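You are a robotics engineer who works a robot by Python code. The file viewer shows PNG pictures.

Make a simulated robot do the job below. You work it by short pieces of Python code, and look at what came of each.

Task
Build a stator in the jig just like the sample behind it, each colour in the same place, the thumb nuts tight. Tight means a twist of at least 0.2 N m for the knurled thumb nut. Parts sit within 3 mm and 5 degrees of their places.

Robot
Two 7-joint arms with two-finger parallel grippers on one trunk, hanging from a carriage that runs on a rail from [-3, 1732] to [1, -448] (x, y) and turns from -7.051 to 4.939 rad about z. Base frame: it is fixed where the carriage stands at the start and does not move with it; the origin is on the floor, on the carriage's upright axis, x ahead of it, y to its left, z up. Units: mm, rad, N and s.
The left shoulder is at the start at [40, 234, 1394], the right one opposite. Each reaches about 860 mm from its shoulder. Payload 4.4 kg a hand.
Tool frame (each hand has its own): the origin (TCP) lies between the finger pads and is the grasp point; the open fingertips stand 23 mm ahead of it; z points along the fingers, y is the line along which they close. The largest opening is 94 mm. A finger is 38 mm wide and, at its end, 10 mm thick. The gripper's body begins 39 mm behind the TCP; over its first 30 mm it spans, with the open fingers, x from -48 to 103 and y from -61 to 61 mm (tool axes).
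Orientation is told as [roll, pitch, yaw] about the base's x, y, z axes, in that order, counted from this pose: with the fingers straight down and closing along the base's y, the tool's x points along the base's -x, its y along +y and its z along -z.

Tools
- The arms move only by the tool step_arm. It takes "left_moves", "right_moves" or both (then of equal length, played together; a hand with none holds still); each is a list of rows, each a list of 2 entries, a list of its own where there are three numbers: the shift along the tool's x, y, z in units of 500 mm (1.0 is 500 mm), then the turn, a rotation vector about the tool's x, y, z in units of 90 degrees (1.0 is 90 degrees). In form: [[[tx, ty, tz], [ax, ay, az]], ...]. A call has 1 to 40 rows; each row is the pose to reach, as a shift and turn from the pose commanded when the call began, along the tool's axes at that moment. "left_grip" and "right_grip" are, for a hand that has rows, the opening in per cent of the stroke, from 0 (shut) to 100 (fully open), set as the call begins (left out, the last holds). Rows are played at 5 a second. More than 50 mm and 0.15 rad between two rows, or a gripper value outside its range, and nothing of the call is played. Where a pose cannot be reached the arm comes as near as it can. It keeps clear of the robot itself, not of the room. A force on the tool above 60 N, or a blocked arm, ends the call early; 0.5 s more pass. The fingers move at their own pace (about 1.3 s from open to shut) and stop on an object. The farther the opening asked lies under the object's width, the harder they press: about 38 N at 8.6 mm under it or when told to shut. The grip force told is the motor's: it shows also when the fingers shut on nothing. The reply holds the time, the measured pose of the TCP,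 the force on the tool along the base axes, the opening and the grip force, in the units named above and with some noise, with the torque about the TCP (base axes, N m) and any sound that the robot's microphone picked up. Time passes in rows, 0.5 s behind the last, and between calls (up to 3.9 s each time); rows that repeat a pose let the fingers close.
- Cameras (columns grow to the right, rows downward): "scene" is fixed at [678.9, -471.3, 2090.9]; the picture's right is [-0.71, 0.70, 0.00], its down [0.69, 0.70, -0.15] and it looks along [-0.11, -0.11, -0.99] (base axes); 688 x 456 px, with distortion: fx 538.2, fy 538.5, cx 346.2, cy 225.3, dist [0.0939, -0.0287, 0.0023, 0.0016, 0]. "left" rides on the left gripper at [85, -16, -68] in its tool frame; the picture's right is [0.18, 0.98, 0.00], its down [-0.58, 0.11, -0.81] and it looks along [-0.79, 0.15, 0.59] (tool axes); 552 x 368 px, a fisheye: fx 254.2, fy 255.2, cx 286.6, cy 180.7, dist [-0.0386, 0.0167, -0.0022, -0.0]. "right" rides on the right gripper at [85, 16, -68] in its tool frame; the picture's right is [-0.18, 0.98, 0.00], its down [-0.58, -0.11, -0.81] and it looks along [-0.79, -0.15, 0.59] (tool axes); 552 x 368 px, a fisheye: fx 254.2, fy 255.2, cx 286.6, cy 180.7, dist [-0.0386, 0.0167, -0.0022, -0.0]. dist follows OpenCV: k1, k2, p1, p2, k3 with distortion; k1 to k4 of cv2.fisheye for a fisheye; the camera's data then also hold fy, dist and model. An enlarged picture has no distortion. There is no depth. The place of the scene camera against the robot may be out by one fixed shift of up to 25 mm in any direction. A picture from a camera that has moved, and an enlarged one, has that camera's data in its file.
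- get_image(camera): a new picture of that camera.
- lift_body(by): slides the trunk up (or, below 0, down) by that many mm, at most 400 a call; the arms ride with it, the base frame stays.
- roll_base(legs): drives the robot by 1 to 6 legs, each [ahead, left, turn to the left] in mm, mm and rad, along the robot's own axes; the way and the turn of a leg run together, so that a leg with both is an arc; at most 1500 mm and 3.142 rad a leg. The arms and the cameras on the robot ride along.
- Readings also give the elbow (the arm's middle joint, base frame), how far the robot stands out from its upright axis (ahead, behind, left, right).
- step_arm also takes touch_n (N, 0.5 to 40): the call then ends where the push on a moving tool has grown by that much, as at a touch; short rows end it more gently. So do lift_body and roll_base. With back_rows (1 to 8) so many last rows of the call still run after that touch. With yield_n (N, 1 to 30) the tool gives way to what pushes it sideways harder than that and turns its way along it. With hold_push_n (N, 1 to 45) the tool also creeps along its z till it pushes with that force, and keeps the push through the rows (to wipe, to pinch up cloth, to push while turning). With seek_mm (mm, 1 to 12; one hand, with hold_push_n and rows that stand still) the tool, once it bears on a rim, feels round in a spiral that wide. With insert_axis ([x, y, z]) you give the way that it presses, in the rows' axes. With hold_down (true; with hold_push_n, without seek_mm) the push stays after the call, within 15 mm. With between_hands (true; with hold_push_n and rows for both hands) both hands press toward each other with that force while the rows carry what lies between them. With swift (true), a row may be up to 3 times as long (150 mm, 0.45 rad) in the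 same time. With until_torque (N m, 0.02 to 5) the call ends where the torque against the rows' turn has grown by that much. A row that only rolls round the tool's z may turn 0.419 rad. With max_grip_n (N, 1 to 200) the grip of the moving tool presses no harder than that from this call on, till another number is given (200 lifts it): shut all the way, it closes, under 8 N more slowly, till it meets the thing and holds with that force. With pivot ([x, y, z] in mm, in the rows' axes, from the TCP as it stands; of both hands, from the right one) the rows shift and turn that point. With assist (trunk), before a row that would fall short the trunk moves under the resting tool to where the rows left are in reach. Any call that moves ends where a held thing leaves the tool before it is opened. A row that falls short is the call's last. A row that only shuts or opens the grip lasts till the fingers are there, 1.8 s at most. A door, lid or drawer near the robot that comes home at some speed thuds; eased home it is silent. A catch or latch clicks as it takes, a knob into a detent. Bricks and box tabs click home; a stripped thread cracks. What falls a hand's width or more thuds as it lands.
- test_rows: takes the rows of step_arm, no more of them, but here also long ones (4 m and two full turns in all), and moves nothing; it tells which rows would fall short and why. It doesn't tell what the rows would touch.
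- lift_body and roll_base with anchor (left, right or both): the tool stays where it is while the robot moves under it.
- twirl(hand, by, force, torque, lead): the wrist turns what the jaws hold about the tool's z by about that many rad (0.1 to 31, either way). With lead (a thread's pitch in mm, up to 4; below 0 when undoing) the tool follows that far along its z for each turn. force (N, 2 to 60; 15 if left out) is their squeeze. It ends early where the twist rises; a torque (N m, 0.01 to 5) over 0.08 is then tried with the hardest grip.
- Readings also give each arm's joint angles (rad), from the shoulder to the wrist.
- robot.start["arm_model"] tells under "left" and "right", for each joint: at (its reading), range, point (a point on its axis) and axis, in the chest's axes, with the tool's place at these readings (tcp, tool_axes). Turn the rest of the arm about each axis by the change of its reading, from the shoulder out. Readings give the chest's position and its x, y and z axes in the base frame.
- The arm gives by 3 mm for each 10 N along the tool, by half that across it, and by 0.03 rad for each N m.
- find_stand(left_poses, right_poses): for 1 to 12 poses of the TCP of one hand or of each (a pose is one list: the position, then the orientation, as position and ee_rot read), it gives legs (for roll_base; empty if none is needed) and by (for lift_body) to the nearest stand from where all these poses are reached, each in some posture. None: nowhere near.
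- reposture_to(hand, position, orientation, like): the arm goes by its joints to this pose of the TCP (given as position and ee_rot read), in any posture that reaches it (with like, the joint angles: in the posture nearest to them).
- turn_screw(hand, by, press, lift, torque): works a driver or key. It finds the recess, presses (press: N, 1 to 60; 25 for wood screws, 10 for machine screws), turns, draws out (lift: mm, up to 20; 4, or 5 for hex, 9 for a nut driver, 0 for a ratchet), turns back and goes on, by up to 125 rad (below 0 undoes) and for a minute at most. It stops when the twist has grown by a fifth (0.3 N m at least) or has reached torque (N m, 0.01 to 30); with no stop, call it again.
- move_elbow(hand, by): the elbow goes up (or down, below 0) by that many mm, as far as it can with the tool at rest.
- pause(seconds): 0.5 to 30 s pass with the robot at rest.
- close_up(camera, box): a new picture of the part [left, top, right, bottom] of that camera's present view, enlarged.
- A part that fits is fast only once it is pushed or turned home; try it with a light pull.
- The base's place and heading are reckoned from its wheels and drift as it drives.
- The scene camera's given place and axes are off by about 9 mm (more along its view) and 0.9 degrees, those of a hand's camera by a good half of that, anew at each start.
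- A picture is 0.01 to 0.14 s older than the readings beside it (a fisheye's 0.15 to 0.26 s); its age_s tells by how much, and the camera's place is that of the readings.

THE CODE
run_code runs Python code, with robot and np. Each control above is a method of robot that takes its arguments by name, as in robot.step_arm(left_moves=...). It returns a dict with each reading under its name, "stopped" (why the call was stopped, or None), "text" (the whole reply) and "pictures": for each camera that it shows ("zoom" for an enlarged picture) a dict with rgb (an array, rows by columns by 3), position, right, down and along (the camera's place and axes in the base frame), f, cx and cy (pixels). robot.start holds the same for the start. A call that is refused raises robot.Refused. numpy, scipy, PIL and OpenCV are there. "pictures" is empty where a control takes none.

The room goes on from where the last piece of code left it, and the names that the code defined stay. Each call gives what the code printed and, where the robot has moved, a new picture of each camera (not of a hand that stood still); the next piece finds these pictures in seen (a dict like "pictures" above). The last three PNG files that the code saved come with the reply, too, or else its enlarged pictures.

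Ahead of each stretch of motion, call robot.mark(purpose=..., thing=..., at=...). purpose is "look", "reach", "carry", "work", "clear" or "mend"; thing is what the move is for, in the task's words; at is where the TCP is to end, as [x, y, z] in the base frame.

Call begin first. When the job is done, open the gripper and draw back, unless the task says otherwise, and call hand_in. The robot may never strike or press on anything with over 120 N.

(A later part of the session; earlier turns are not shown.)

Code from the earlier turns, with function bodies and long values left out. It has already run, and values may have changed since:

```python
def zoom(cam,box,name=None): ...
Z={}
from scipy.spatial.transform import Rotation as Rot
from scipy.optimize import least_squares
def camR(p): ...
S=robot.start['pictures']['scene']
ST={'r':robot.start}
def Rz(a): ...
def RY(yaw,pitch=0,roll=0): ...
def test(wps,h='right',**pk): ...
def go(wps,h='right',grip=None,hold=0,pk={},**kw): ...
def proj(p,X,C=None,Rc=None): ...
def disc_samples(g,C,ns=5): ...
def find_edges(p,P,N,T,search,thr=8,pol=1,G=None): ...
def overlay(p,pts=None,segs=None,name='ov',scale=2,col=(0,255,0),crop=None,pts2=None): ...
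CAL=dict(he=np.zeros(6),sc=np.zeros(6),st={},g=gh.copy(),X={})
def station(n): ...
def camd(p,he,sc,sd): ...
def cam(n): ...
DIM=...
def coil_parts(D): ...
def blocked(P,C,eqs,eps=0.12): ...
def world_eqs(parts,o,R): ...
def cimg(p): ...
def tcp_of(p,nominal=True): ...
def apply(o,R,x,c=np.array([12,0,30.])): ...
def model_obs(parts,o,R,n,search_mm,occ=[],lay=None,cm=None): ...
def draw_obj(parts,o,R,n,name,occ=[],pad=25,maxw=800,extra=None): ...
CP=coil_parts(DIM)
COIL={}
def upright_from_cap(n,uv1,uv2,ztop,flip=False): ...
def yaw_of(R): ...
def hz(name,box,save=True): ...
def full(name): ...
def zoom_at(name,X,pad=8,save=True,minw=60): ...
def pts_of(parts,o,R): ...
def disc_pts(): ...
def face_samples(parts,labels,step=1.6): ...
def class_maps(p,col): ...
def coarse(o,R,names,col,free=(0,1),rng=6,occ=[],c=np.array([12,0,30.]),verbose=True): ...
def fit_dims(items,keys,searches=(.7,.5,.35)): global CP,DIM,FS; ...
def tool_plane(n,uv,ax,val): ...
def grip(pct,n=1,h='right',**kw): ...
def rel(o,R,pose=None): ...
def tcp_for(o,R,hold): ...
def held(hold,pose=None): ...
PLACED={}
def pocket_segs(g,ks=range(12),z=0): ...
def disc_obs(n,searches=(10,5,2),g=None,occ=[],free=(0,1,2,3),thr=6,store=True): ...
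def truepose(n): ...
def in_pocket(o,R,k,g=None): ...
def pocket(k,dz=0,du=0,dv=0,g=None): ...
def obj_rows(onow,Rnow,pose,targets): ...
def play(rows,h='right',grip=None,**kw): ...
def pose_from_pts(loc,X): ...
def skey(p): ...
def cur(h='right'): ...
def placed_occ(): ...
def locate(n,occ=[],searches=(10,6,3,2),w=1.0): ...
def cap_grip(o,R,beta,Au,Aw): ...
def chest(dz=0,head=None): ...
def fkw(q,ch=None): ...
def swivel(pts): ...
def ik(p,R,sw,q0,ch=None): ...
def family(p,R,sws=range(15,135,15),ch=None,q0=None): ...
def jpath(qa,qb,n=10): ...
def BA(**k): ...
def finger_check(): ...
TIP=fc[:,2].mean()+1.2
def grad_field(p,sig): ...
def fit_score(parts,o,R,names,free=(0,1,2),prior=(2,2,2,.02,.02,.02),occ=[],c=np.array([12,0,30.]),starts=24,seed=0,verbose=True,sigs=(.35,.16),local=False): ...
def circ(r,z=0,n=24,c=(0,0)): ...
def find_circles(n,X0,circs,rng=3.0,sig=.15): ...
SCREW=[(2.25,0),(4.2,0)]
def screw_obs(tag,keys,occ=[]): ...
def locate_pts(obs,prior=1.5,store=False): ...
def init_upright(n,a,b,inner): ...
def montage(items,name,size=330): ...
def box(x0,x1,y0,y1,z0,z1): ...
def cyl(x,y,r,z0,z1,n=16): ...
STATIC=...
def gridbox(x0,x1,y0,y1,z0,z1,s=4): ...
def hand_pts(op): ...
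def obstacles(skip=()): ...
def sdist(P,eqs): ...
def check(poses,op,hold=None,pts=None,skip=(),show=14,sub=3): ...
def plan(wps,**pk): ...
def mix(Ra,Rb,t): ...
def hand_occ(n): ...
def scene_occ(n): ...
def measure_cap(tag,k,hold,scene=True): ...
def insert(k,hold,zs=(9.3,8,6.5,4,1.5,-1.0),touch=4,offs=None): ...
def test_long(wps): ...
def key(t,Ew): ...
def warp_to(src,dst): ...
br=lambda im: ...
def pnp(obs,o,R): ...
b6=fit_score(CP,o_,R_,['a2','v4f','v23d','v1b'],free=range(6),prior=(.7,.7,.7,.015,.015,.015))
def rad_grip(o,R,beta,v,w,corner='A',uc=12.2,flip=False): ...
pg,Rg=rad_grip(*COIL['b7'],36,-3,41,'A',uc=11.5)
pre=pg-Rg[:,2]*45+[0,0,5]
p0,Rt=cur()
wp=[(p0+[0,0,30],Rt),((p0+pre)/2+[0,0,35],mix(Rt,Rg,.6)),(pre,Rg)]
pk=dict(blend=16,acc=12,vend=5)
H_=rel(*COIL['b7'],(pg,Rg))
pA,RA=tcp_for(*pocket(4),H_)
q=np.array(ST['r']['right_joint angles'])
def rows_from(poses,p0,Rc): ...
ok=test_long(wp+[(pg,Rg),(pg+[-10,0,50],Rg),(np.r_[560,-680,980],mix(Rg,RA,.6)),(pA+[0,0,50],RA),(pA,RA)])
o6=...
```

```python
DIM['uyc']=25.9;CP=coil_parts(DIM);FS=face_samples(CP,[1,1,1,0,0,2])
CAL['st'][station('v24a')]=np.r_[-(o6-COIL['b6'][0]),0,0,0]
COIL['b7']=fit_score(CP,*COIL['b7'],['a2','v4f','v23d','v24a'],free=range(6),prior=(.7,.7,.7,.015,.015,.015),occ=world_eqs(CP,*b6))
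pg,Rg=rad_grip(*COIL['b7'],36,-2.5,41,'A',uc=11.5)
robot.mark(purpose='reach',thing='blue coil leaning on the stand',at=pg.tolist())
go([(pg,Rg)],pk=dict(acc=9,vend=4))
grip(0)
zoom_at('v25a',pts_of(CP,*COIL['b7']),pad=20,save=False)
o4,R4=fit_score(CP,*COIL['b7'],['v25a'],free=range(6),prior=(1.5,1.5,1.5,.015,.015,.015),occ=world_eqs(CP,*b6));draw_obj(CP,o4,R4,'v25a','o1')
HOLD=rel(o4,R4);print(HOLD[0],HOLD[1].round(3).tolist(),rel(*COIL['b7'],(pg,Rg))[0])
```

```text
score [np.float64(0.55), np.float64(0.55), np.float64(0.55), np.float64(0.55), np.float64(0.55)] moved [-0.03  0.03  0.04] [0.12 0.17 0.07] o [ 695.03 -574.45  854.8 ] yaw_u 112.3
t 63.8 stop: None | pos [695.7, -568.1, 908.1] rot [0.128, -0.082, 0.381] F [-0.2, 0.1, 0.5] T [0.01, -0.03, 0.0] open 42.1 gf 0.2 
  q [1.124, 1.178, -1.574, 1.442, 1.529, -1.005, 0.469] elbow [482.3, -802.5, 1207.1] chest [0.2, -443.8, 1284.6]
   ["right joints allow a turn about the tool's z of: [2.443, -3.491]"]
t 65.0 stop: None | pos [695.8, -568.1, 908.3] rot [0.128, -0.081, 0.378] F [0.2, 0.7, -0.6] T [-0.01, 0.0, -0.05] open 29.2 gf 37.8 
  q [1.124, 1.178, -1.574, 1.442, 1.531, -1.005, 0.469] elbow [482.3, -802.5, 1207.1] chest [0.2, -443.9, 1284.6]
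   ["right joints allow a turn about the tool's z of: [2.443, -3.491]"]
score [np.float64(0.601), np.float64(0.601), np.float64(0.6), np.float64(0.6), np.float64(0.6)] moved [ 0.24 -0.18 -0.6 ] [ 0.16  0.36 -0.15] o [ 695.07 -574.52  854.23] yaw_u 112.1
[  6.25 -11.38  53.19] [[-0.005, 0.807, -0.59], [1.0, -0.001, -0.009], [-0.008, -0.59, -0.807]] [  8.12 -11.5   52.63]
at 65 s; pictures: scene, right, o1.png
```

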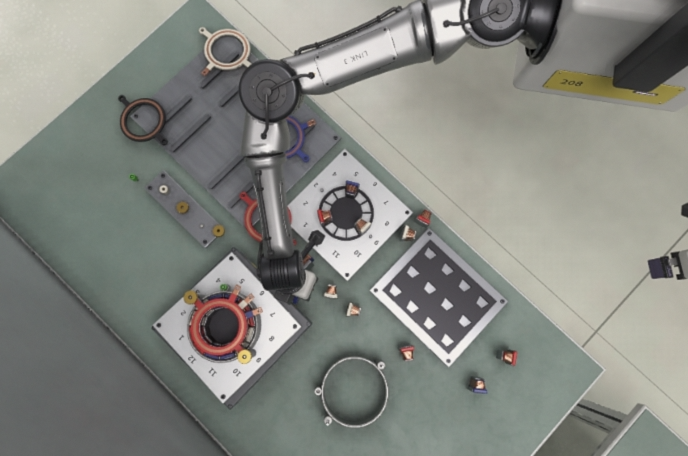

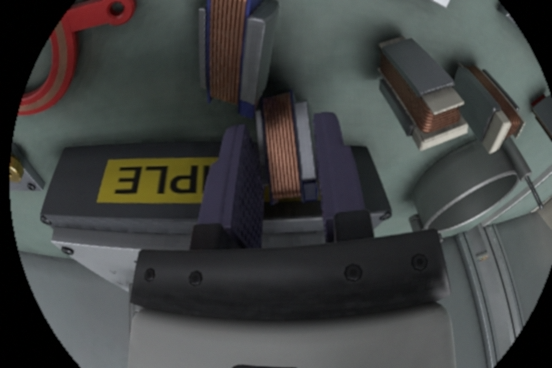

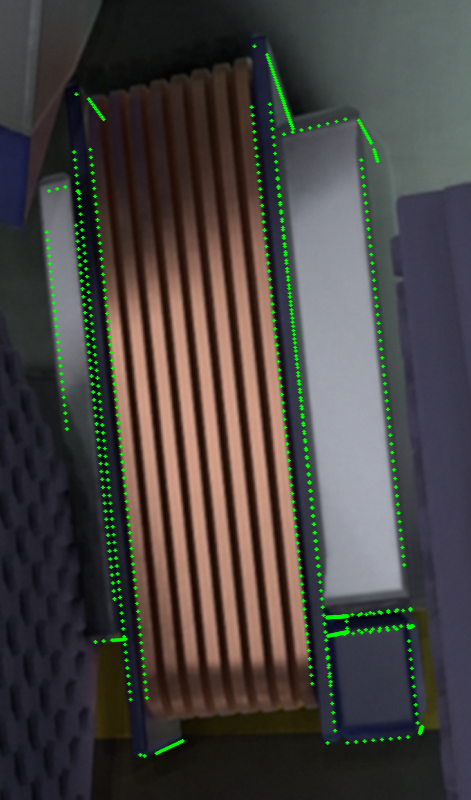

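```python
B7=COIL.pop('b7');HOLD=((HOLD[0]+rel(*B7,(pg,Rg))[0])/2,HOLD[1])
p0,Rt=cur();pA,RA=tcp_for(*pocket(4,dz=14,du=1.5,dv=2.0),HOLD)
wp=[(p0+[-3,1,18],Rt),(p0+[-10,0,70],mix(Rt,RA,.08)),(np.r_[585,-690,1000],mix(Rt,RA,.62)),(pA+Rz(np.radians(240))@[10,6,62],RA),(pA+Rz(np.radians(240))@[3,2,18],RA),(pA,RA)];pk=dict(blend=16,acc=10,vend=5,wmax=.145)
check(plan(wp,**pk)[1:],29,HOLD);t=test(wp,**pk)
```

```text
clear: {'load/b6': '1.7@0.0', 'load/stand': '2.1@0.0', 'load/P5': '2.9@22.0', 'load/disc': '6.0@22.0', 'load/table': '8.1@0.0', 'finger/P5': '8.9@22.0', 'finger/P1': '10.0@22.0', 'finger/stand': '10.7@0.0', 'finger/b6': '10.8@0.0', 'load/sampleplate': '12.1@0.0'} of 22
23 rows: every row is in reach
at 65 s; pictures: scene
```

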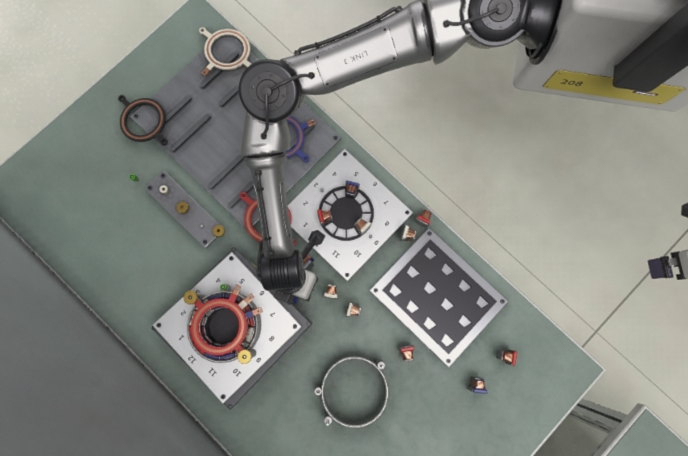

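```python
pA,RA=tcp_for(*pocket(4,dz=14,du=3,dv=4.0),HOLD)
wp=[(p0+[-1.5,6,20],Rt),(p0+[-6,10,70],mix(Rt,RA,.08)),(np.r_[585,-690,1000],mix(Rt,RA,.62)),(pA+Rz(np.radians(240))@[10,6,62],RA),(pA+Rz(np.radians(240))@[3,2,18],RA),(pA,RA)]
check(plan(wp,**pk)[1:],29,HOLD);t=test(wp,**pk)
def scene_zoom(name,X,save=False):
    u=proj(cam(S),X)[0];Z[name]=zoom('scene',[u[0]-57,u[1]-38,u[0]+57,u[1]+38],name if save else None);scene_occ(name)
if 'short' not in t['text']:
    robot.mark(purpose='carry',thing='blue coil to pocket 4',at=pA.tolist())
    go(wp,pk=pk,hold=2)
    oh,Rh=held(HOLD);zoom_at('v26a',np.vstack([pts_of(CP,oh,Rh),pts_of(CP,*pocket(4))]),pad=10);zoom_at('v26c',disc_pts())
    scene_zoom('v26s',oh+Rh@[15,0,40],True)
```

```text
clear: {'load/stand': '1.2@0.0', 'load/b6': '3.8@0.0', 'load/P5': '5.2@22.0', 'load/disc': '6.0@22.0', 'load/table': '7.8@0.0', 'finger/b6': '9.7@0.0', 'finger/stand': '9.9@0.0', 'finger/P5': '10.8@22.0', 'load/sampleplate': '11.2@0.0', 'finger/P1': '11.5@22.0', 'body/sample': '12.9@0.0'} of 22
23 rows: every row is in reach
t 70.1 stop: None | pos [500.8, -667.2, 922.6] rot [-0.009, -0.632, 2.618] F [-0.2, -0.1, -2.4] T [0.0, -0.03, -0.01] open 29.2 gf 37.8 
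  q [0.883, 1.536, -1.559, 1.796, 2.08, -1.114, -2.073] elbow [404.4, -903.5, 1252.9] chest [0.1, -443.9, 1284.6]
   ["right joints allow a turn about the tool's z of: [5.061, -0.873]"]
at 70 s; pictures: scene, right, v26a.png, v26c.png, v26s.png
```

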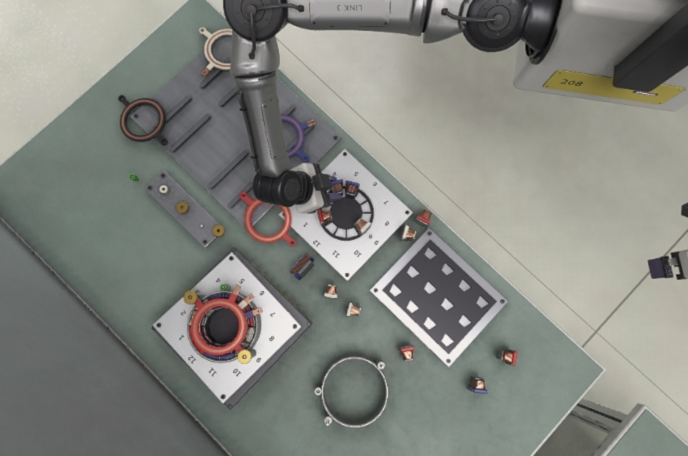

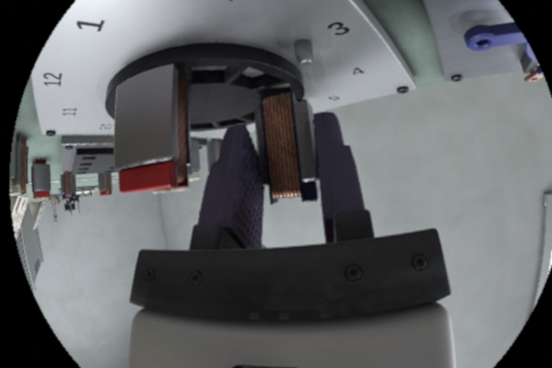

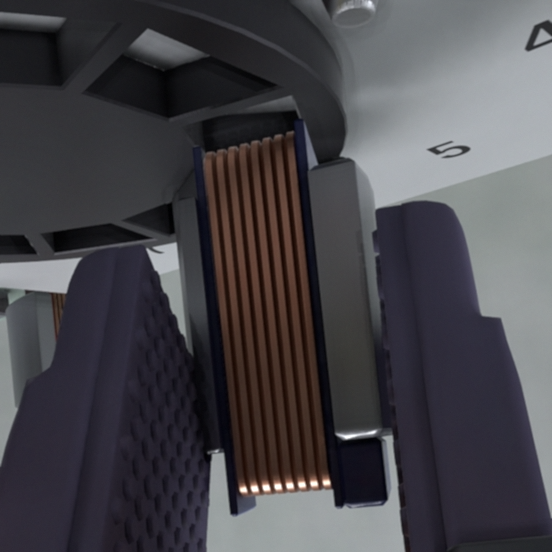

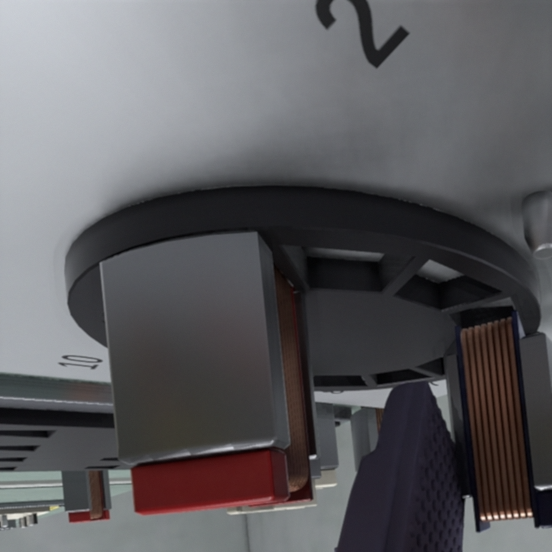

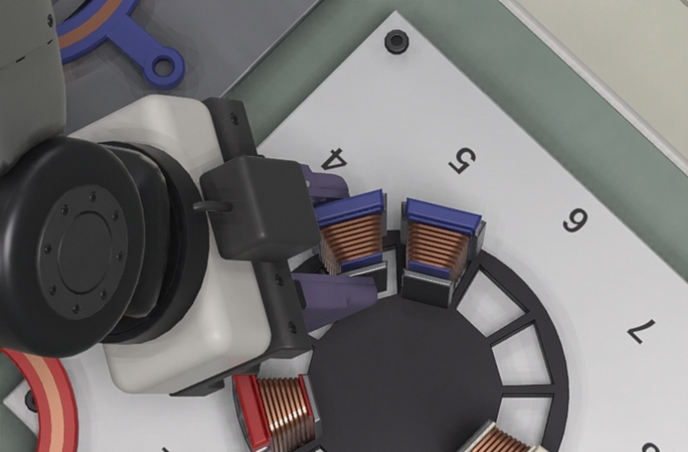

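```python
def locate2(discs,screws=[],occ=[],searches=(12,6,3,2),prior=2.0,verbose=True):
    key=station(discs[0] if discs else screws[0][1]);occ=list(occ)+placed_occ();P0,N0,T0,_=disc_samples(CAL['g'],np.zeros(3));g=CAL['g']
    for s in searches:
        ob=[]
        for n in discs:
            p=cam(n);d=p['position']-P0;d/=np.linalg.norm(d,axis=1)[:,None]
            pxmm=np.linalg.norm(proj(p,P0+camR(p)[:,0])-proj(p,P0),axis=1)
            e,nn,ok=find_edges(p,P0,N0,T0,s,thr=5);ok&=~blocked(P0,p['position'],occ+hand_occ(n),eps=-1.0)&((d*N0).sum(1)<-0.03)&((P0-p['position'])@camR(p)[:,2]>10)
            fl=P0[:240]-d[:240]*(8/d[:240,2])[:,None];r_=fl[:,:2]-g[:2];a=g[3]-np.repeat(np.arange(12),20)*np.pi/6
            uu=r_[:,0]*np.cos(a)+r_[:,1]*np.sin(a);vv=-r_[:,0]*np.sin(a)+r_[:,1]*np.cos(a);ok[:240]&=(uu>g[4])&(uu<g[5])&(np.abs(vv)<uu*np.tan(np.pi/12)-g[6]/2)
            ob.append((n,P0[ok],e[ok],nn[ok],pxmm[ok]))
        def res(x):
            sd=np.r_[x[:3],x[3:]*1e-3];out=[]
            for n,P,e,nn,pm in ob:
                if len(P):
                    d=((proj(camd(Z[n],CAL['he'],None,sd),P)-e)*nn).sum(1)/pm;k=max(.1,s/30);out.append(np.sign(d)*np.sqrt(np.log1p((d/k)**2))*k/.2)
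            out+=[(proj(camd(Z[n],CAL['he'],None,sd),CAL['X'][k])[0]-uv)/pm/.15 for k,n,uv,pm in screws]
            return np.concatenate(out+[x[:3]/prior,x[3:]/1.2])
        sd=CAL['st'].get(key,np.zeros(6));sol=least_squares(res,np.r_[sd[:3],sd[3:]*1e3]);CAL['st'][key]=np.r_[sol.x[:3],sol.x[3:]*1e-3]
    sig=np.sqrt(np.diag(np.linalg.inv(sol.jac.T@sol.jac)))
    if verbose: print('station',sol.x,'+-',sig[:3],'n',[len(o[1]) for o in ob],len(screws),'med %.2f'%(np.median(np.abs(sol.fun))*.2))
    return ob
def screw_obs(tag,keys,occ=[],thr=.5):
    out=[];f=full(tag+'_f');p=cam(f)
    for k in keys:
        X=CAL['X'][k];u=proj(p,X)[0];d=X-p['position'];d/=np.linalg.norm(d)
        if not(25<u[0]<530 and 8<u[1]<300) or d@camR(p)[:,2]<.55 or d[2]>-.2 or blocked(X[None],p['position'],list(occ)+hand_occ(tag+'_f')+placed_occ(),eps=-2)[0]: continue
        n=tag+'_'+k;zoom_at(n,X[None],minw=44,save=False);uv,s,pxmm=find_circles(n,X,SCREW,rng=4);print(' ',k,'score %.2f'%s,'shift mm',(uv-proj(cam(n),X)[0])/pxmm)
        if s>thr: out.append((k,n,uv,pxmm))
    return out
SCR=['j45','j78','j1011','tray7','tray10','ringplate']
so=screw_obs('v26',SCR);ob=locate2(['v26a','v26c'],so,occ=world_eqs(CP,oh,Rh))
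scene_occ('v26s');oh,Rh=held(HOLD);in_pocket(oh,Rh,4)
o4,R4=fit_score(CP,oh,Rh,['v26a'],free=range(6),prior=(.4,1.5,1,.03,.01,.01),local=True,c=np.array([12,0,42.]));in_pocket(o4,R4,4)
o5,R5=fit_score(CP,oh,Rh,['v26a','v26s'],free=range(6),prior=(.4,1.5,1,.03,.01,.01),local=True,c=np.array([12,0,42.]),occ=placed_occ());in_pocket(o5,R5,4)
o6,R6=fit_score(CP,*pocket(5),['v26s'],free=(0,1,3,4),prior=(.3,.3,.3,.01,.01,.01),c=np.array([9,0,0.]));in_pocket(o6,R6,5)
montage([(CP,o5,R5,'v26a'),(CP,o5,R5,'v26s'),(CP,o6,R6,'v26s')],'o1',size=480)
overlay(Z['v26a'],segs=[proj(cam('v26a'),np.array(s)) for s in pocket_segs(CAL['g'],[2,3,4])],name='o2',scale=2.5,crop=(0,0,400,260))
```

```text
j45 score 0.75 shift mm [ 2.83 -0.12]
  j1011 score 0.71 shift mm [-0.72  0.84]
  tray10 score 0.70 shift mm [-0.3  1. ]
  ringplate score 0.73 shift mm [ 4.05 -1.02]
station [-0.51  2.81 -0.91 -2.09  1.2  -1.41] +- [0.15 0.1  0.07] n [9, 17] 4 med 0.12
vs pocket 4 du,dv,dz [ 1.85  4.44 13.42] deg [-0.04 -0.11 -0.35]
score [np.float64(0.653), np.float64(0.653), np.float64(0.653), np.float64(0.653), np.float64(0.653)] moved [ 0.76 -0.66 -0.36] [-0.93 -1.24 -0.32] o [ 486.69 -644.95  876.1 ] yaw_u -120.6
vs pocket 4 du,dv,dz [ 2.18  6.62 13.04] deg [ 1.5  -0.3  -0.68]
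score [np.float64(0.653), np.float64(0.653), np.float64(0.653), np.float64(0.653), np.float64(0.653)] moved [ 0.58 -0.45 -0.33] [-0.03  0.06 -0.45] o [ 485.59 -644.1   876.14] yaw_u -120.8
vs pocket 4 du,dv,dz [ 1.99  5.23 13.08] deg [-0.08 -0.16 -0.81]
score [np.float64(0.61), np.float64(0.61), np.float64(0.61), np.float64(0.61), np.float64(0.61)] moved [ 0.18 -0.27  0.  ] [0.4  0.18 0.  ] o [ 468.28 -626.09  863.07] yaw_u -150.0
vs pocket 5 du,dv,dz [-0.02  0.33  0.01] deg [-0.43  0.04  0.  ]
at 70 s; pictures: o1.png, o2.png
```

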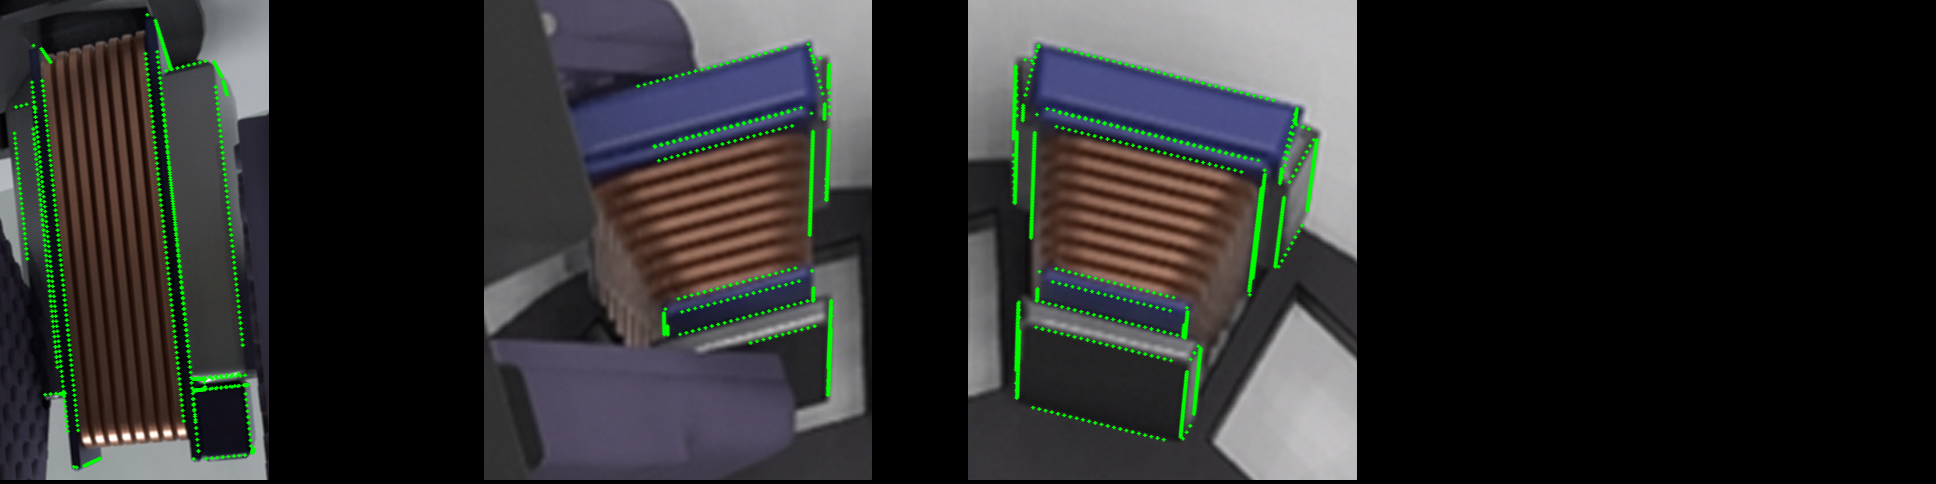

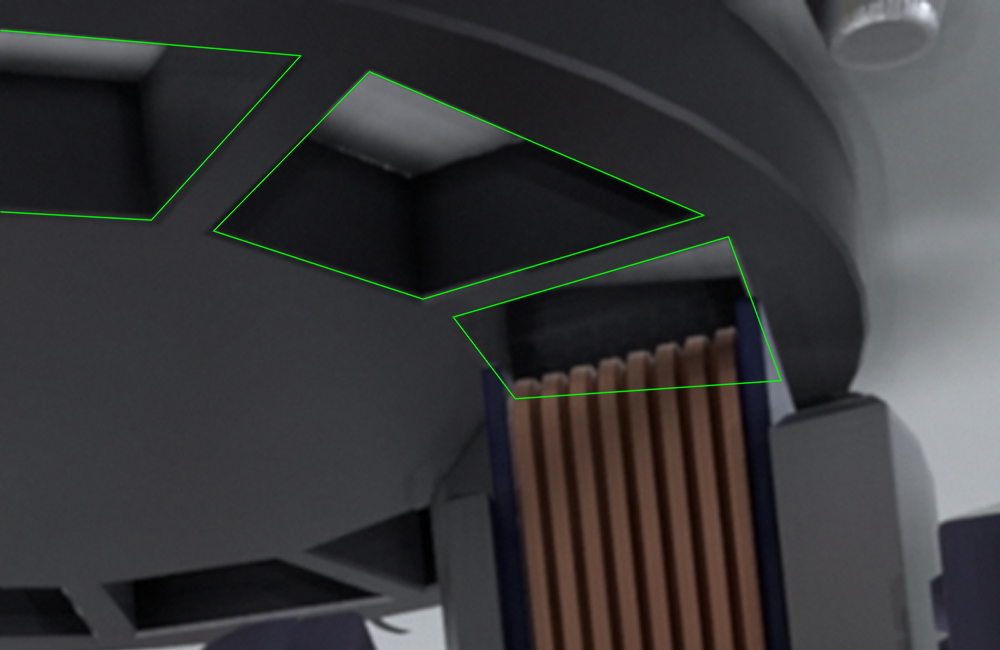

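```python
HOLD=rel(o5,R5)
insert(4,HOLD,zs=(12,10.5,9.5,8.7,7.5,6,3.5,1,-0.5,-1.5),touch=5,offs=[(1.2,2.6),(.3,.6),(0,.1),(0,.1),(0,.1),(0,.1),(0,.1),(0,.1),(0,.1),(0,.1)])
def after(tag,k,hold,scene=False):
    oh,Rh=held(hold);zoom_at(tag+'a',np.vstack([pts_of(CP,oh,Rh),pts_of(CP,*pocket(k))]),pad=10);zoom_at(tag+'c',disc_pts(),save=False)
    so=screw_obs(tag,SCR,occ=world_eqs(CP,oh,Rh));locate2([tag+'a',tag+'c'],so,occ=world_eqs(CP,oh,Rh));oh,Rh=held(hold)
    if scene: scene_zoom(tag+'s',oh+Rh@[15,0,40],True)
    return in_pocket(oh,Rh,k)
after('v27',4,HOLD,True)
```

```text
t 72.9 stop: stopped in row 10 (right hand): the force on the tool changed by as much as was asked; the commanded pose now lies on the row's line, as far along as the tool got | pos [496.5, -661.1, 910.6] rot [-0.02, -0.628, 2.643] F [0.5, 0.2, -2.2] T [-0.04, -0.05, 0.02] open 29.2 gf 37.9 
  q [0.866, 1.513, -1.566, 1.789, 2.068, -1.087, -2.087] elbow [411.0, -900.8, 1251.4] chest [0.2, -443.9, 1284.6]
   ["right joints allow a turn about the tool's z of: [5.061, -0.873]", "stopped in row 10 (right hand): the force on the tool changed by as much as was asked; the commanded pose now lies on the row's line, as far along as the tool got"]
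  j45 score 0.73 shift mm [1.09 0.78]
  ringplate score 0.71 shift mm [1.87 0.13]
station [-0.09  1.03 -0.85 -0.08 -0.08 -1.17] +- [0.21 0.15 0.09] n [1, 9] 2 med 0.08
vs pocket 4 du,dv,dz [-0.12  0.    0.55] deg [0.06 0.42 0.19]
at 73 s; pictures: scene, right, v27a.png, v27s.png
```

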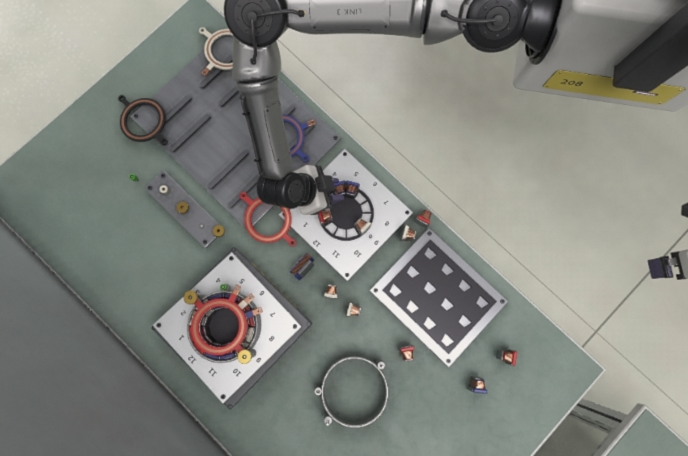

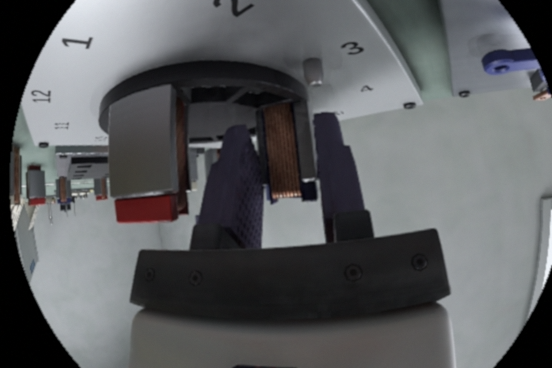

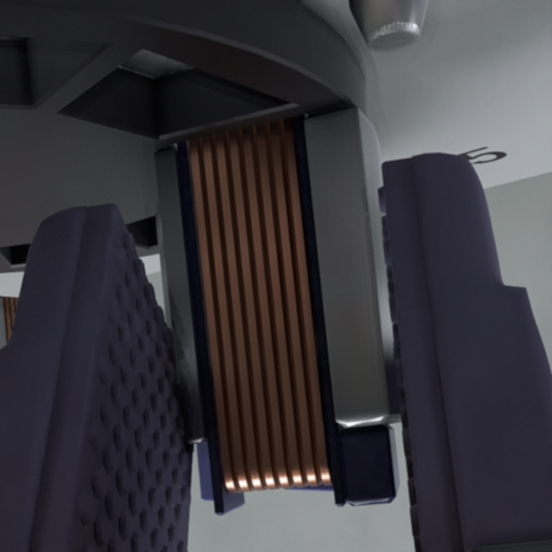

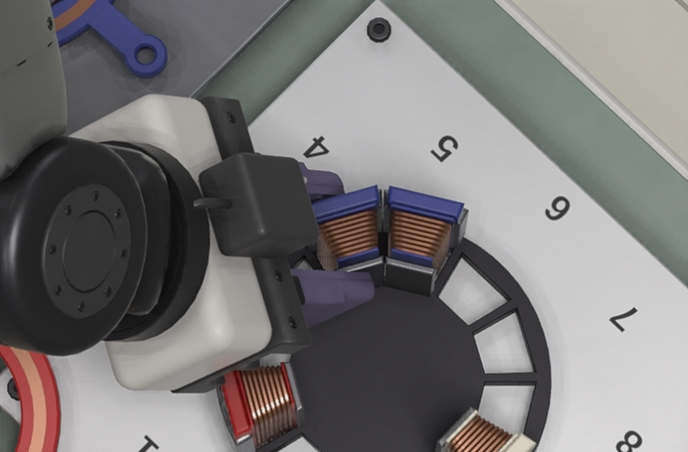

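```python
robot.mark(purpose='clear',thing='blue coil in pocket 4',at=(cur()[0]+[0,0,50]).tolist())
c0=cur();grip(38);PLACED[4]='b'
COIL['b6']=fit_score(CP,*COIL['b6'],['a2','v4f','v23d','v24b'],free=range(6),prior=(.5,.5,.5,.01,.01,.01))
pg,Rg=rad_grip(*COIL['b6'],90,-0.5,51,'B',uc=12.2);print(pg,yaw_of(Rg))
pre=pg-Rg[:,2]*45
p0,Rt=c0
wp=[(p0+[0,0,28],Rt),(p0+[8,-5,70],mix(Rt,Rg,.06)),(np.r_[620,-640,990],mix(Rt,Rg,.7)),(pre+[0,0,25],Rg),(pre,Rg)];pk=dict(blend=16,acc=12,vend=6,wmax=.145)
check(plan(wp,**pk),36);check([(pre,Rg),(pg,Rg)],37,sub=10);check([(pg,Rg)]*2,24,skip=['b6']);t=test(wp,**pk);test_long(wp+[(pg,Rg)])
```

```text
t 74.1 stop: None | pos [496.5, -661.1, 910.3] rot [-0.02, -0.628, 2.643] F [-0.1, -0.3, -0.8] T [-0.01, -0.01, -0.01] open 35.3 gf 0.0 
  q [0.864, 1.513, -1.566, 1.789, 2.068, -1.087, -2.087] elbow [409.8, -899.0, 1249.9] chest [0.2, -443.9, 1284.6]
   ["right joints allow a turn about the tool's z of: [5.061, -0.873]"]
score [np.float64(0.553), np.float64(0.553), np.float64(0.553), np.float64(0.553), np.float64(0.553)] moved [-0.    0.01 -0.01] [ 0.06 -0.21 -0.03] o [ 628.61 -604.5   860.28] yaw_u 91.9
[ 699.06 -595.82  884.13] [14.81 -0.79  1.72]
clear: {'finger/P4': '2.4@0.0', 'finger/P1': '5.3@0.7', 'finger/P5': '6.9@0.7', 'finger/pin3': '7.4@0.0', 'body/P1': '8.5@0.0', 'finger/disc': '11.4@0.0', 'finger/stand': '13.2@23.0'} of 23
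clear: {'body/sampleplate': '-1.7@1.0', 'body/sample': '0.4@0.9', 'finger/b6': '3.7@0.8', 'finger/table': '4.6@1.0', 'body/stand': '7.2@1.0', 'finger/stand': '12.9@1.0'} of 1
clear: {'body/sampleplate': '-1.7@0.0', 'body/sample': '0.6@0.0', 'finger/table': '6.3@0.0', 'body/stand': '7.2@0.0', 'finger/stand': '13.1@0.0'} of 1
23 rows: every row is in reach
every row is in reach
at 74 s; pictures: scene, right
```

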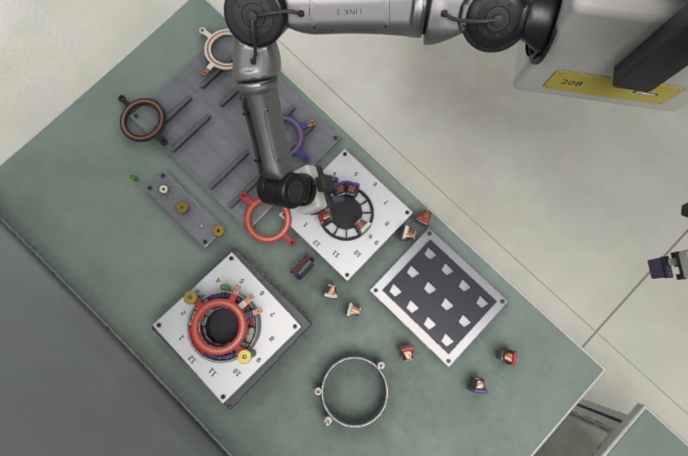

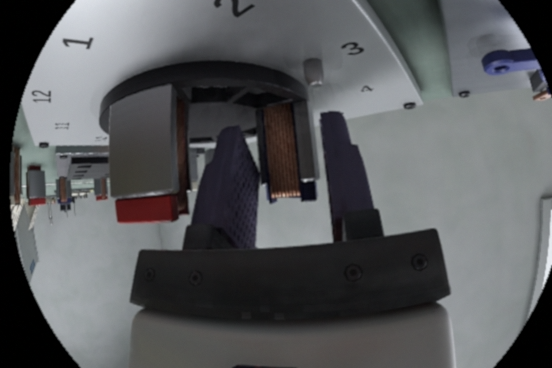

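```python
pg,Rg=rad_grip(*COIL['b6'],103,-1.5,52.5,'B',uc=12.2);print(pg,yaw_of(Rg))
pre=pg-Rg[:,2]*42
wp=[(p0+[0,0,28],Rt),(p0+[8,-5,70],mix(Rt,Rg,.06)),(np.r_[610,-640,990],mix(Rt,Rg,.7)),(pre-Rg[:,2]*25,Rg),(pre,Rg)]
check(plan(wp,**pk),36);check([(pre,Rg),(pg,Rg)],37,sub=10);t=test(wp,**pk);ok=test_long(wp+[(pg,Rg)])
if ok:
    robot.mark(purpose='reach',thing='blue coil lying on its side',at=pre.tolist())
    go(wp,pk=pk,hold=2);print(cur()[0]-pre)
    zoom_at('v28a',pts_of(CP,*COIL['b6']),pad=20,save=False)
    so=screw_obs('v28',SCR)
    o_,R_=fit_score(CP,*COIL['b6'],['v28a'],free=(0,1,2),prior=(2,2,1.5));draw_obj(CP,o_,R_,'v28a','o1')
```

```text
[ 695.32 -596.69  886.94] [ 15.23 -13.35  -1.67]
clear: {'finger/P4': '2.4@0.0', 'finger/P1': '5.3@0.7', 'finger/P5': '6.9@0.7', 'finger/pin3': '7.4@0.0', 'body/P1': '8.5@0.0', 'finger/disc': '11.4@0.0'} of 23
clear: {'finger/b6': '3.4@0.7', 'finger/table': '3.7@1.0', 'body/sampleplate': '10.3@1.0', 'finger/stand': '12.4@1.0'} of 1
23 rows: every row is in reach
every row is in reach
t 79.2 stop: None | pos [685.8, -607.3, 923.4] rot [0.267, -0.233, -0.025] F [0.3, -0.3, 0.9] T [0.0, -0.01, 0.0] open 35.3 gf 0.1 
  q [0.956, 1.358, -1.429, 1.637, 1.372, -0.773, 0.922] elbow [444.6, -858.2, 1221.6] chest [0.7, -443.9, 1282.9]
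   ["right joints allow a turn about the tool's z of: [2.094, -3.84]"]
[-0.51  0.95 -0.18]
score [np.float64(0.547), np.float64(0.547), np.float64(0.546), np.float64(0.546), np.float64(0.546)] moved [-0.67  0.36  0.94] [0. 0. 0.] o [ 627.94 -604.14  861.22] yaw_u 91.9
at 79 s; pictures: scene, right, o1.png
```

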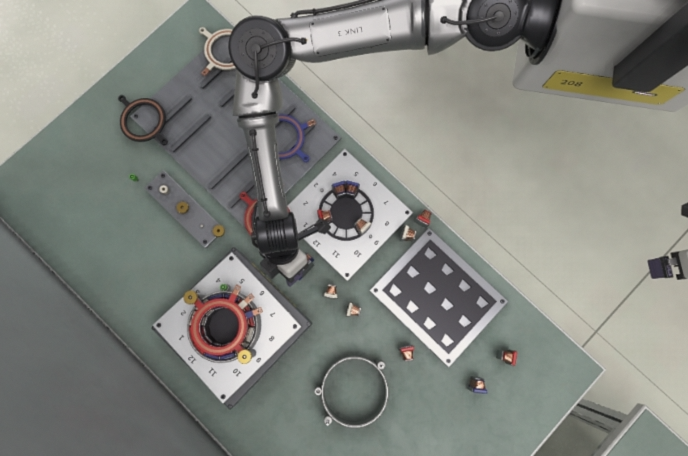

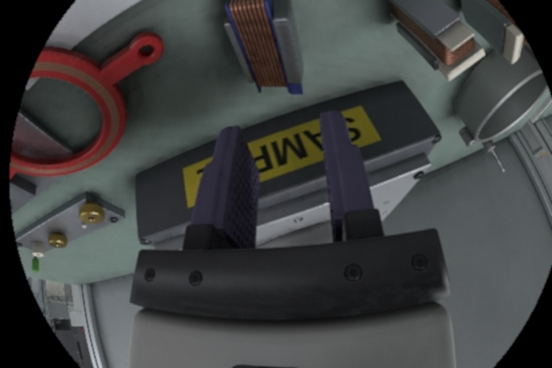

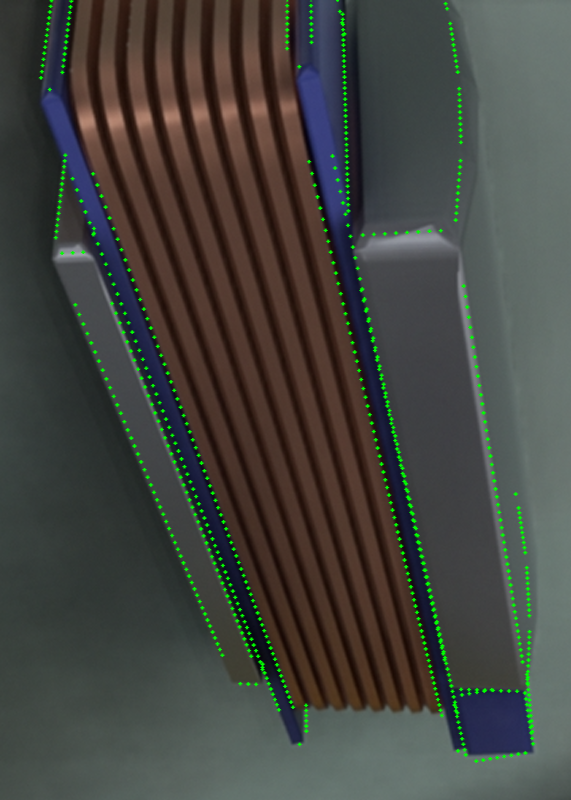

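```python
CAL['st'][station('v28a')]=np.r_[-(o_-COIL['b6'][0]),0,0,0]
robot.mark(purpose='reach',thing='blue coil lying on its side',at=pg.tolist())
go([(pg,Rg)],pk=dict(acc=8,vend=3))
grip(0,max_grip_n=15)
zoom_at('v29a',pts_of(CP,*COIL['b6']),pad=20,save=False)
o4,R4=fit_score(CP,*COIL['b6'],['v29a'],free=range(6),prior=(1.5,1.5,1.5,.015,.015,.015));draw_obj(CP,o4,R4,'v29a','o1')
p0,Rt=cur();print('B in coil',R4.T@(p0+Rt@[20,0,TIP]-o4));HOLD=rel(o4,R4);print(HOLD[0],rel(*COIL['b6'],(pg,Rg))[0])
```

```text
t 80.9 stop: None | pos [695.3, -596.8, 886.7] rot [0.268, -0.228, -0.032] F [0.1, 0.4, 1.1] T [0.0, -0.02, -0.01] open 35.3 gf 0.1 
  q [0.915, 1.272, -1.436, 1.531, 1.36, -0.721, 0.913] elbow [457.3, -837.4, 1198.9] chest [0.7, -443.9, 1282.9]
   ["right joints allow a turn about the tool's z of: [2.094, -3.84]"]
t 82.0 stop: None | pos [695.4, -596.9, 886.6] rot [0.268, -0.228, -0.031] F [-0.4, 0.5, -1.2] T [-0.01, 0.0, 0.02] open 24.4 gf 13.2 
  q [0.913, 1.272, -1.436, 1.531, 1.361, -0.721, 0.911] elbow [457.3, -837.4, 1198.9] chest [0.8, -443.8, 1282.8]
   ["right joints allow a turn about the tool's z of: [2.094, -3.84]"]
score [np.float64(0.501), np.float64(0.501), np.float64(0.498), np.float64(0.498), np.float64(0.498)] moved [ 0.13 -0.2   0.88] [0.17 0.6  1.48] o [ 629.03 -605.46  861.43] yaw_u 93.2
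B in coil [11.72 -1.6  52.72]
[ 70.45 -13.09   6.71] [ 70.82 -12.2    7.66]
at 82 s; pictures: scene, right, o1.png
```

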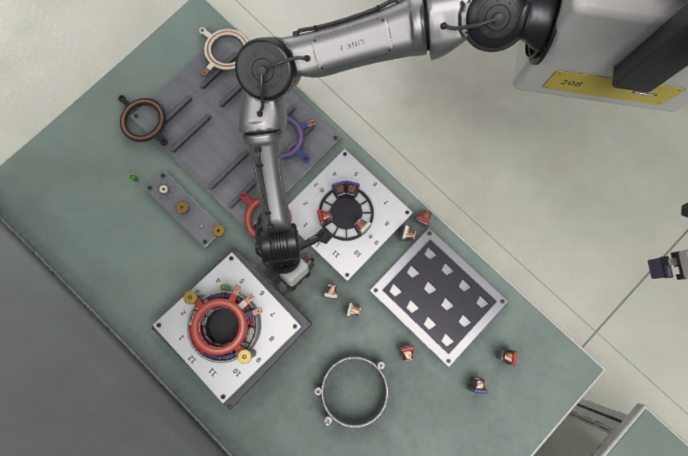

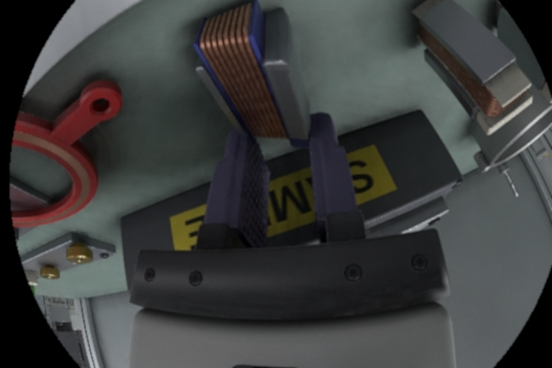

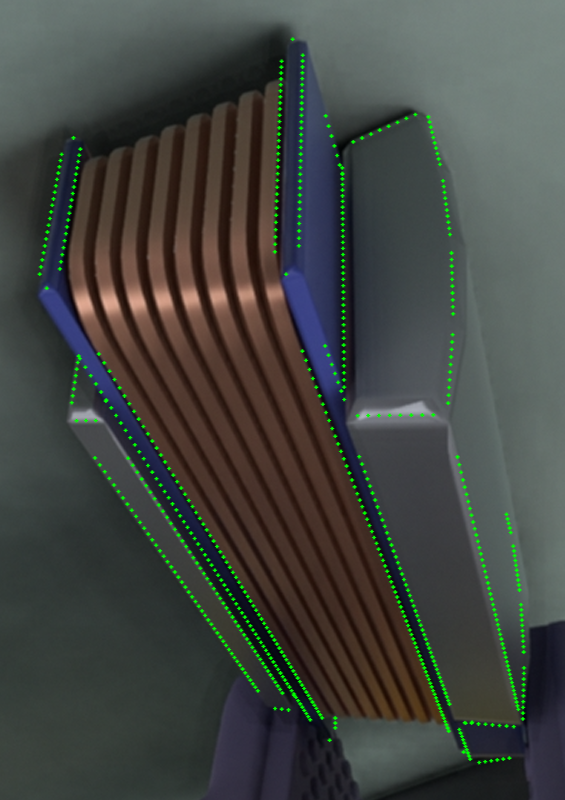

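```python
B6=COIL.pop('b6');Gc=np.array([12.2,3.5,55]);G0=o4+R4@Gc;Gt=Rt.T@(G0-p0)
Rend=RY(np.radians(-5),np.radians(10))
def keyG(d,t): R=mix(Rt,Rend,t);return G0+d-R@Gt,R
wp=[keyG([-3,0,14],.1),keyG([-12,0,29],.35),keyG([-21,-1,44],.7),keyG([-23,-2,68],1)];pk=dict(blend=8,acc=6,vend=6,vmax=12,wmax=.07)
check(plan(wp,**pk)[1:],24);t=test(wp,**pk)
robot.mark(purpose='carry',thing='blue coil, pivoted upright',at=wp[-1][0].tolist())
go(wp,pk=pk,hold=2)
hz('v30a',[215,20,360,175]);scene_zoom('v30s',G0+[-23,0,50],True)
```

```text
clear: {'finger/table': '11.6@0.0', 'finger/stand': '13.7@0.0'} of 8
9 rows: every row is in reach
t 84.3 stop: None | pos [678.5, -594.3, 949.5] rot [0.002, 0.176, -0.084] F [-0.8, 0.3, -1.7] T [0.01, -0.11, 0.01] open 24.4 gf 13.4 
  q [1.086, 1.199, -1.4, 1.438, 1.576, -1.375, 0.897] elbow [481.7, -811.5, 1210.3] chest [0.6, -443.8, 1282.8]
   ["right joints allow a turn about the tool's z of: [2.094, -3.84]"]
at 84 s; pictures: scene, right, v30a.png, v30s.png
```

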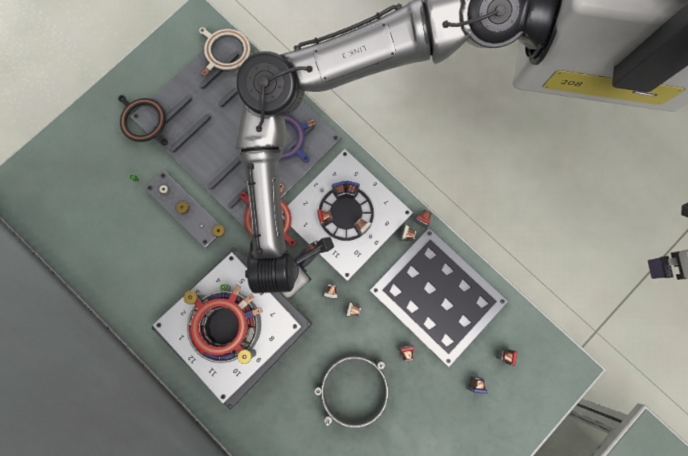

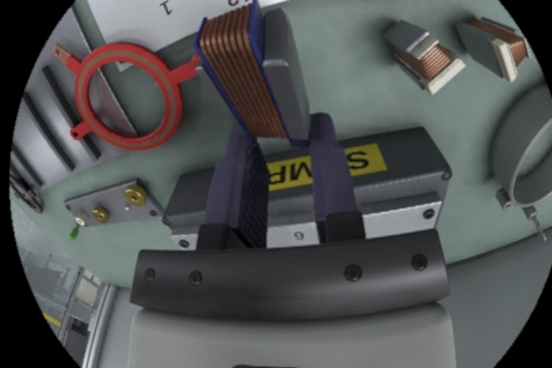

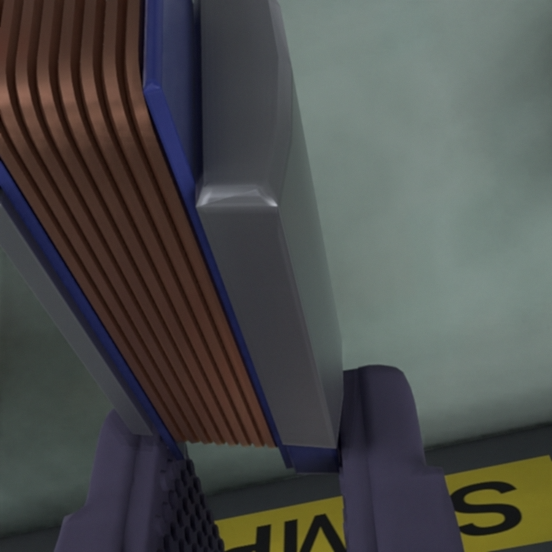

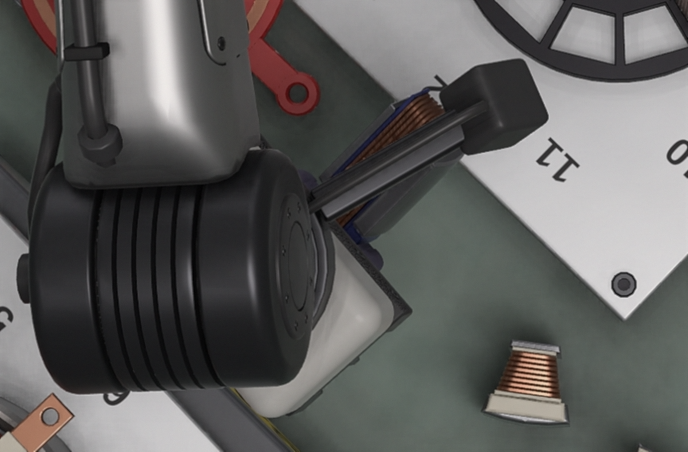

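```python
Rv=RY(np.radians(-5),0.0);pv=np.array([670,-593,890.])-Rv@Gt
check(plan([(pv,Rv)]),24,HOLD)
robot.mark(purpose='mend',thing='blue coil that did not pivot',at=pv.tolist())
go([(pv,Rv)],pk=dict(acc=10,vend=6))
grip(0,n=3,max_grip_n=5)
hz('v31a',[190,0,360,175])
```

```text
clear: {'body/sample': '12.6@3.0'} of 3
t 85.8 stop: None | pos [686.4, -593.3, 904.7] rot [-0.001, 0.003, -0.086] F [0.3, -0.8, -2.8] T [-0.01, -0.03, -0.02] open 24.4 gf 13.2 
  q [1.012, 1.189, -1.422, 1.466, 1.4, -1.182, 0.984] elbow [477.3, -808.8, 1193.8] chest [0.5, -443.9, 1282.9]
   ["right joints allow a turn about the tool's z of: [1.92, -4.014]"]
t 86.5 stop: None | pos [685.6, -595.0, 907.3] rot [0.001, 0.002, -0.086] F [-0.3, 0.1, -0.4] T [-0.02, -0.04, -0.01] open 24.5 gf 4.4 
  q [1.012, 1.19, -1.422, 1.47, 1.4, -1.182, 0.984] elbow [475.7, -810.1, 1199.1] chest [0.7, -443.8, 1282.9]
   ["right joints allow a turn about the tool's z of: [1.92, -4.014]"]
at 87 s; pictures: scene, right, v31a.png
```

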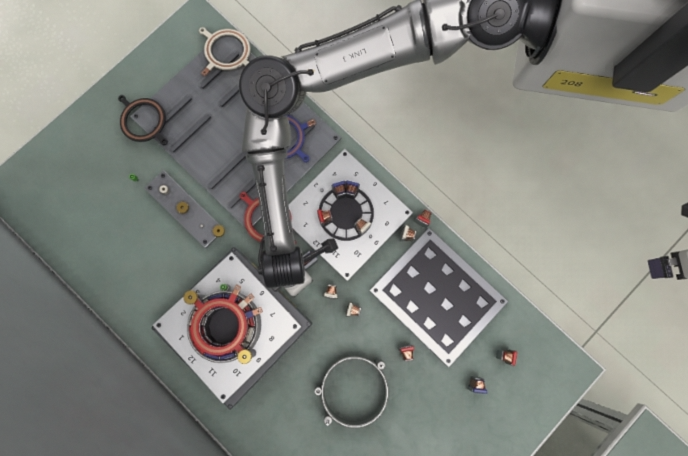

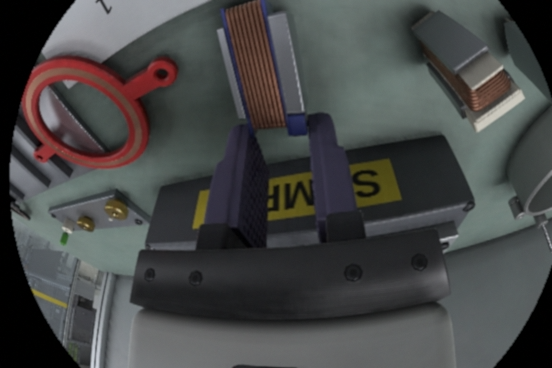

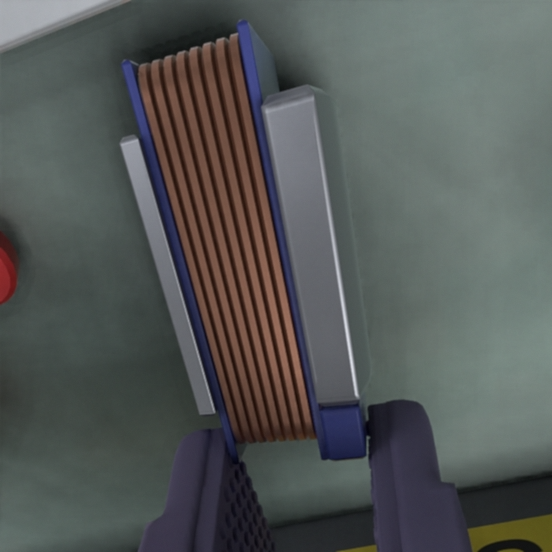

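```python
oh,Rh=held(HOLD);d=DIM
o_,R_=apply(oh,Rh,np.r_[0,0,0,-Rh[:,0]*np.radians(40)],Gc)
obs=[('v31a',(0,7.9,0),(122,64)),('v31a',(17,12.2,0),(243,20)),('v31a',(-2.85,9.1,8.4),(121,143)),('v31a',(-2.85,9.1,47.3),(199,414)),('v31a',(24.8,16.4,8.4),(315,92)),('v31a',(24.8,16.4,47.3),(358,400)),('v31a',(24.45,13.9,57.5),(363,457)),('v31a',(0.7,7.9,57.5),(235,458))]
o_,R_=pnp(obs,o_,R_);print(o_,R_)
o4,R4=fit_score(CP,o_,R_,['v31a'],free=range(6),prior=(1,1,1,.02,.02,.02));draw_obj(CP,o4,R4,'v31a','o1')
p0,Rt=cur();print('B in coil',R4.T@(p0+Rt@[20,0,TIP]-o4),'axes',(R4.T@Rt).round(2),'low',pts_of(CP,o4,R4)[:,2].min())
hz('v31b',[235,100,335,165]);scene_zoom('v31s',o4+R4@[12,0,30],True)
```

```text
pnp res [ 0.4 -2.3 -1.2  4.1  0.3 -0.5  0.2 -1.3 -0.2 -0.3  0.1  1.3  1.1 -1.6 -0.4  3. ]
[ 617.86 -600.45  865.02] [[ 0.09 -0.34  0.94]
 [ 1.    0.04 -0.08]
 [-0.01  0.94  0.34]]
score [np.float64(0.645), np.float64(0.645), np.float64(0.645), np.float64(0.645), np.float64(0.645)] moved [-0.26  0.27  0.36] [0.52 0.18 0.69] o [ 617.68 -600.43  865.38] yaw_u 85.5
B in coil [12.15  3.4  51.22] axes [[ 0.01  1.    0.  ]
 [ 0.34 -0.   -0.94]
 [-0.94  0.01 -0.34]] low 852.8581389109671
at 87 s; pictures: o1.png, v31b.png, v31s.png
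```

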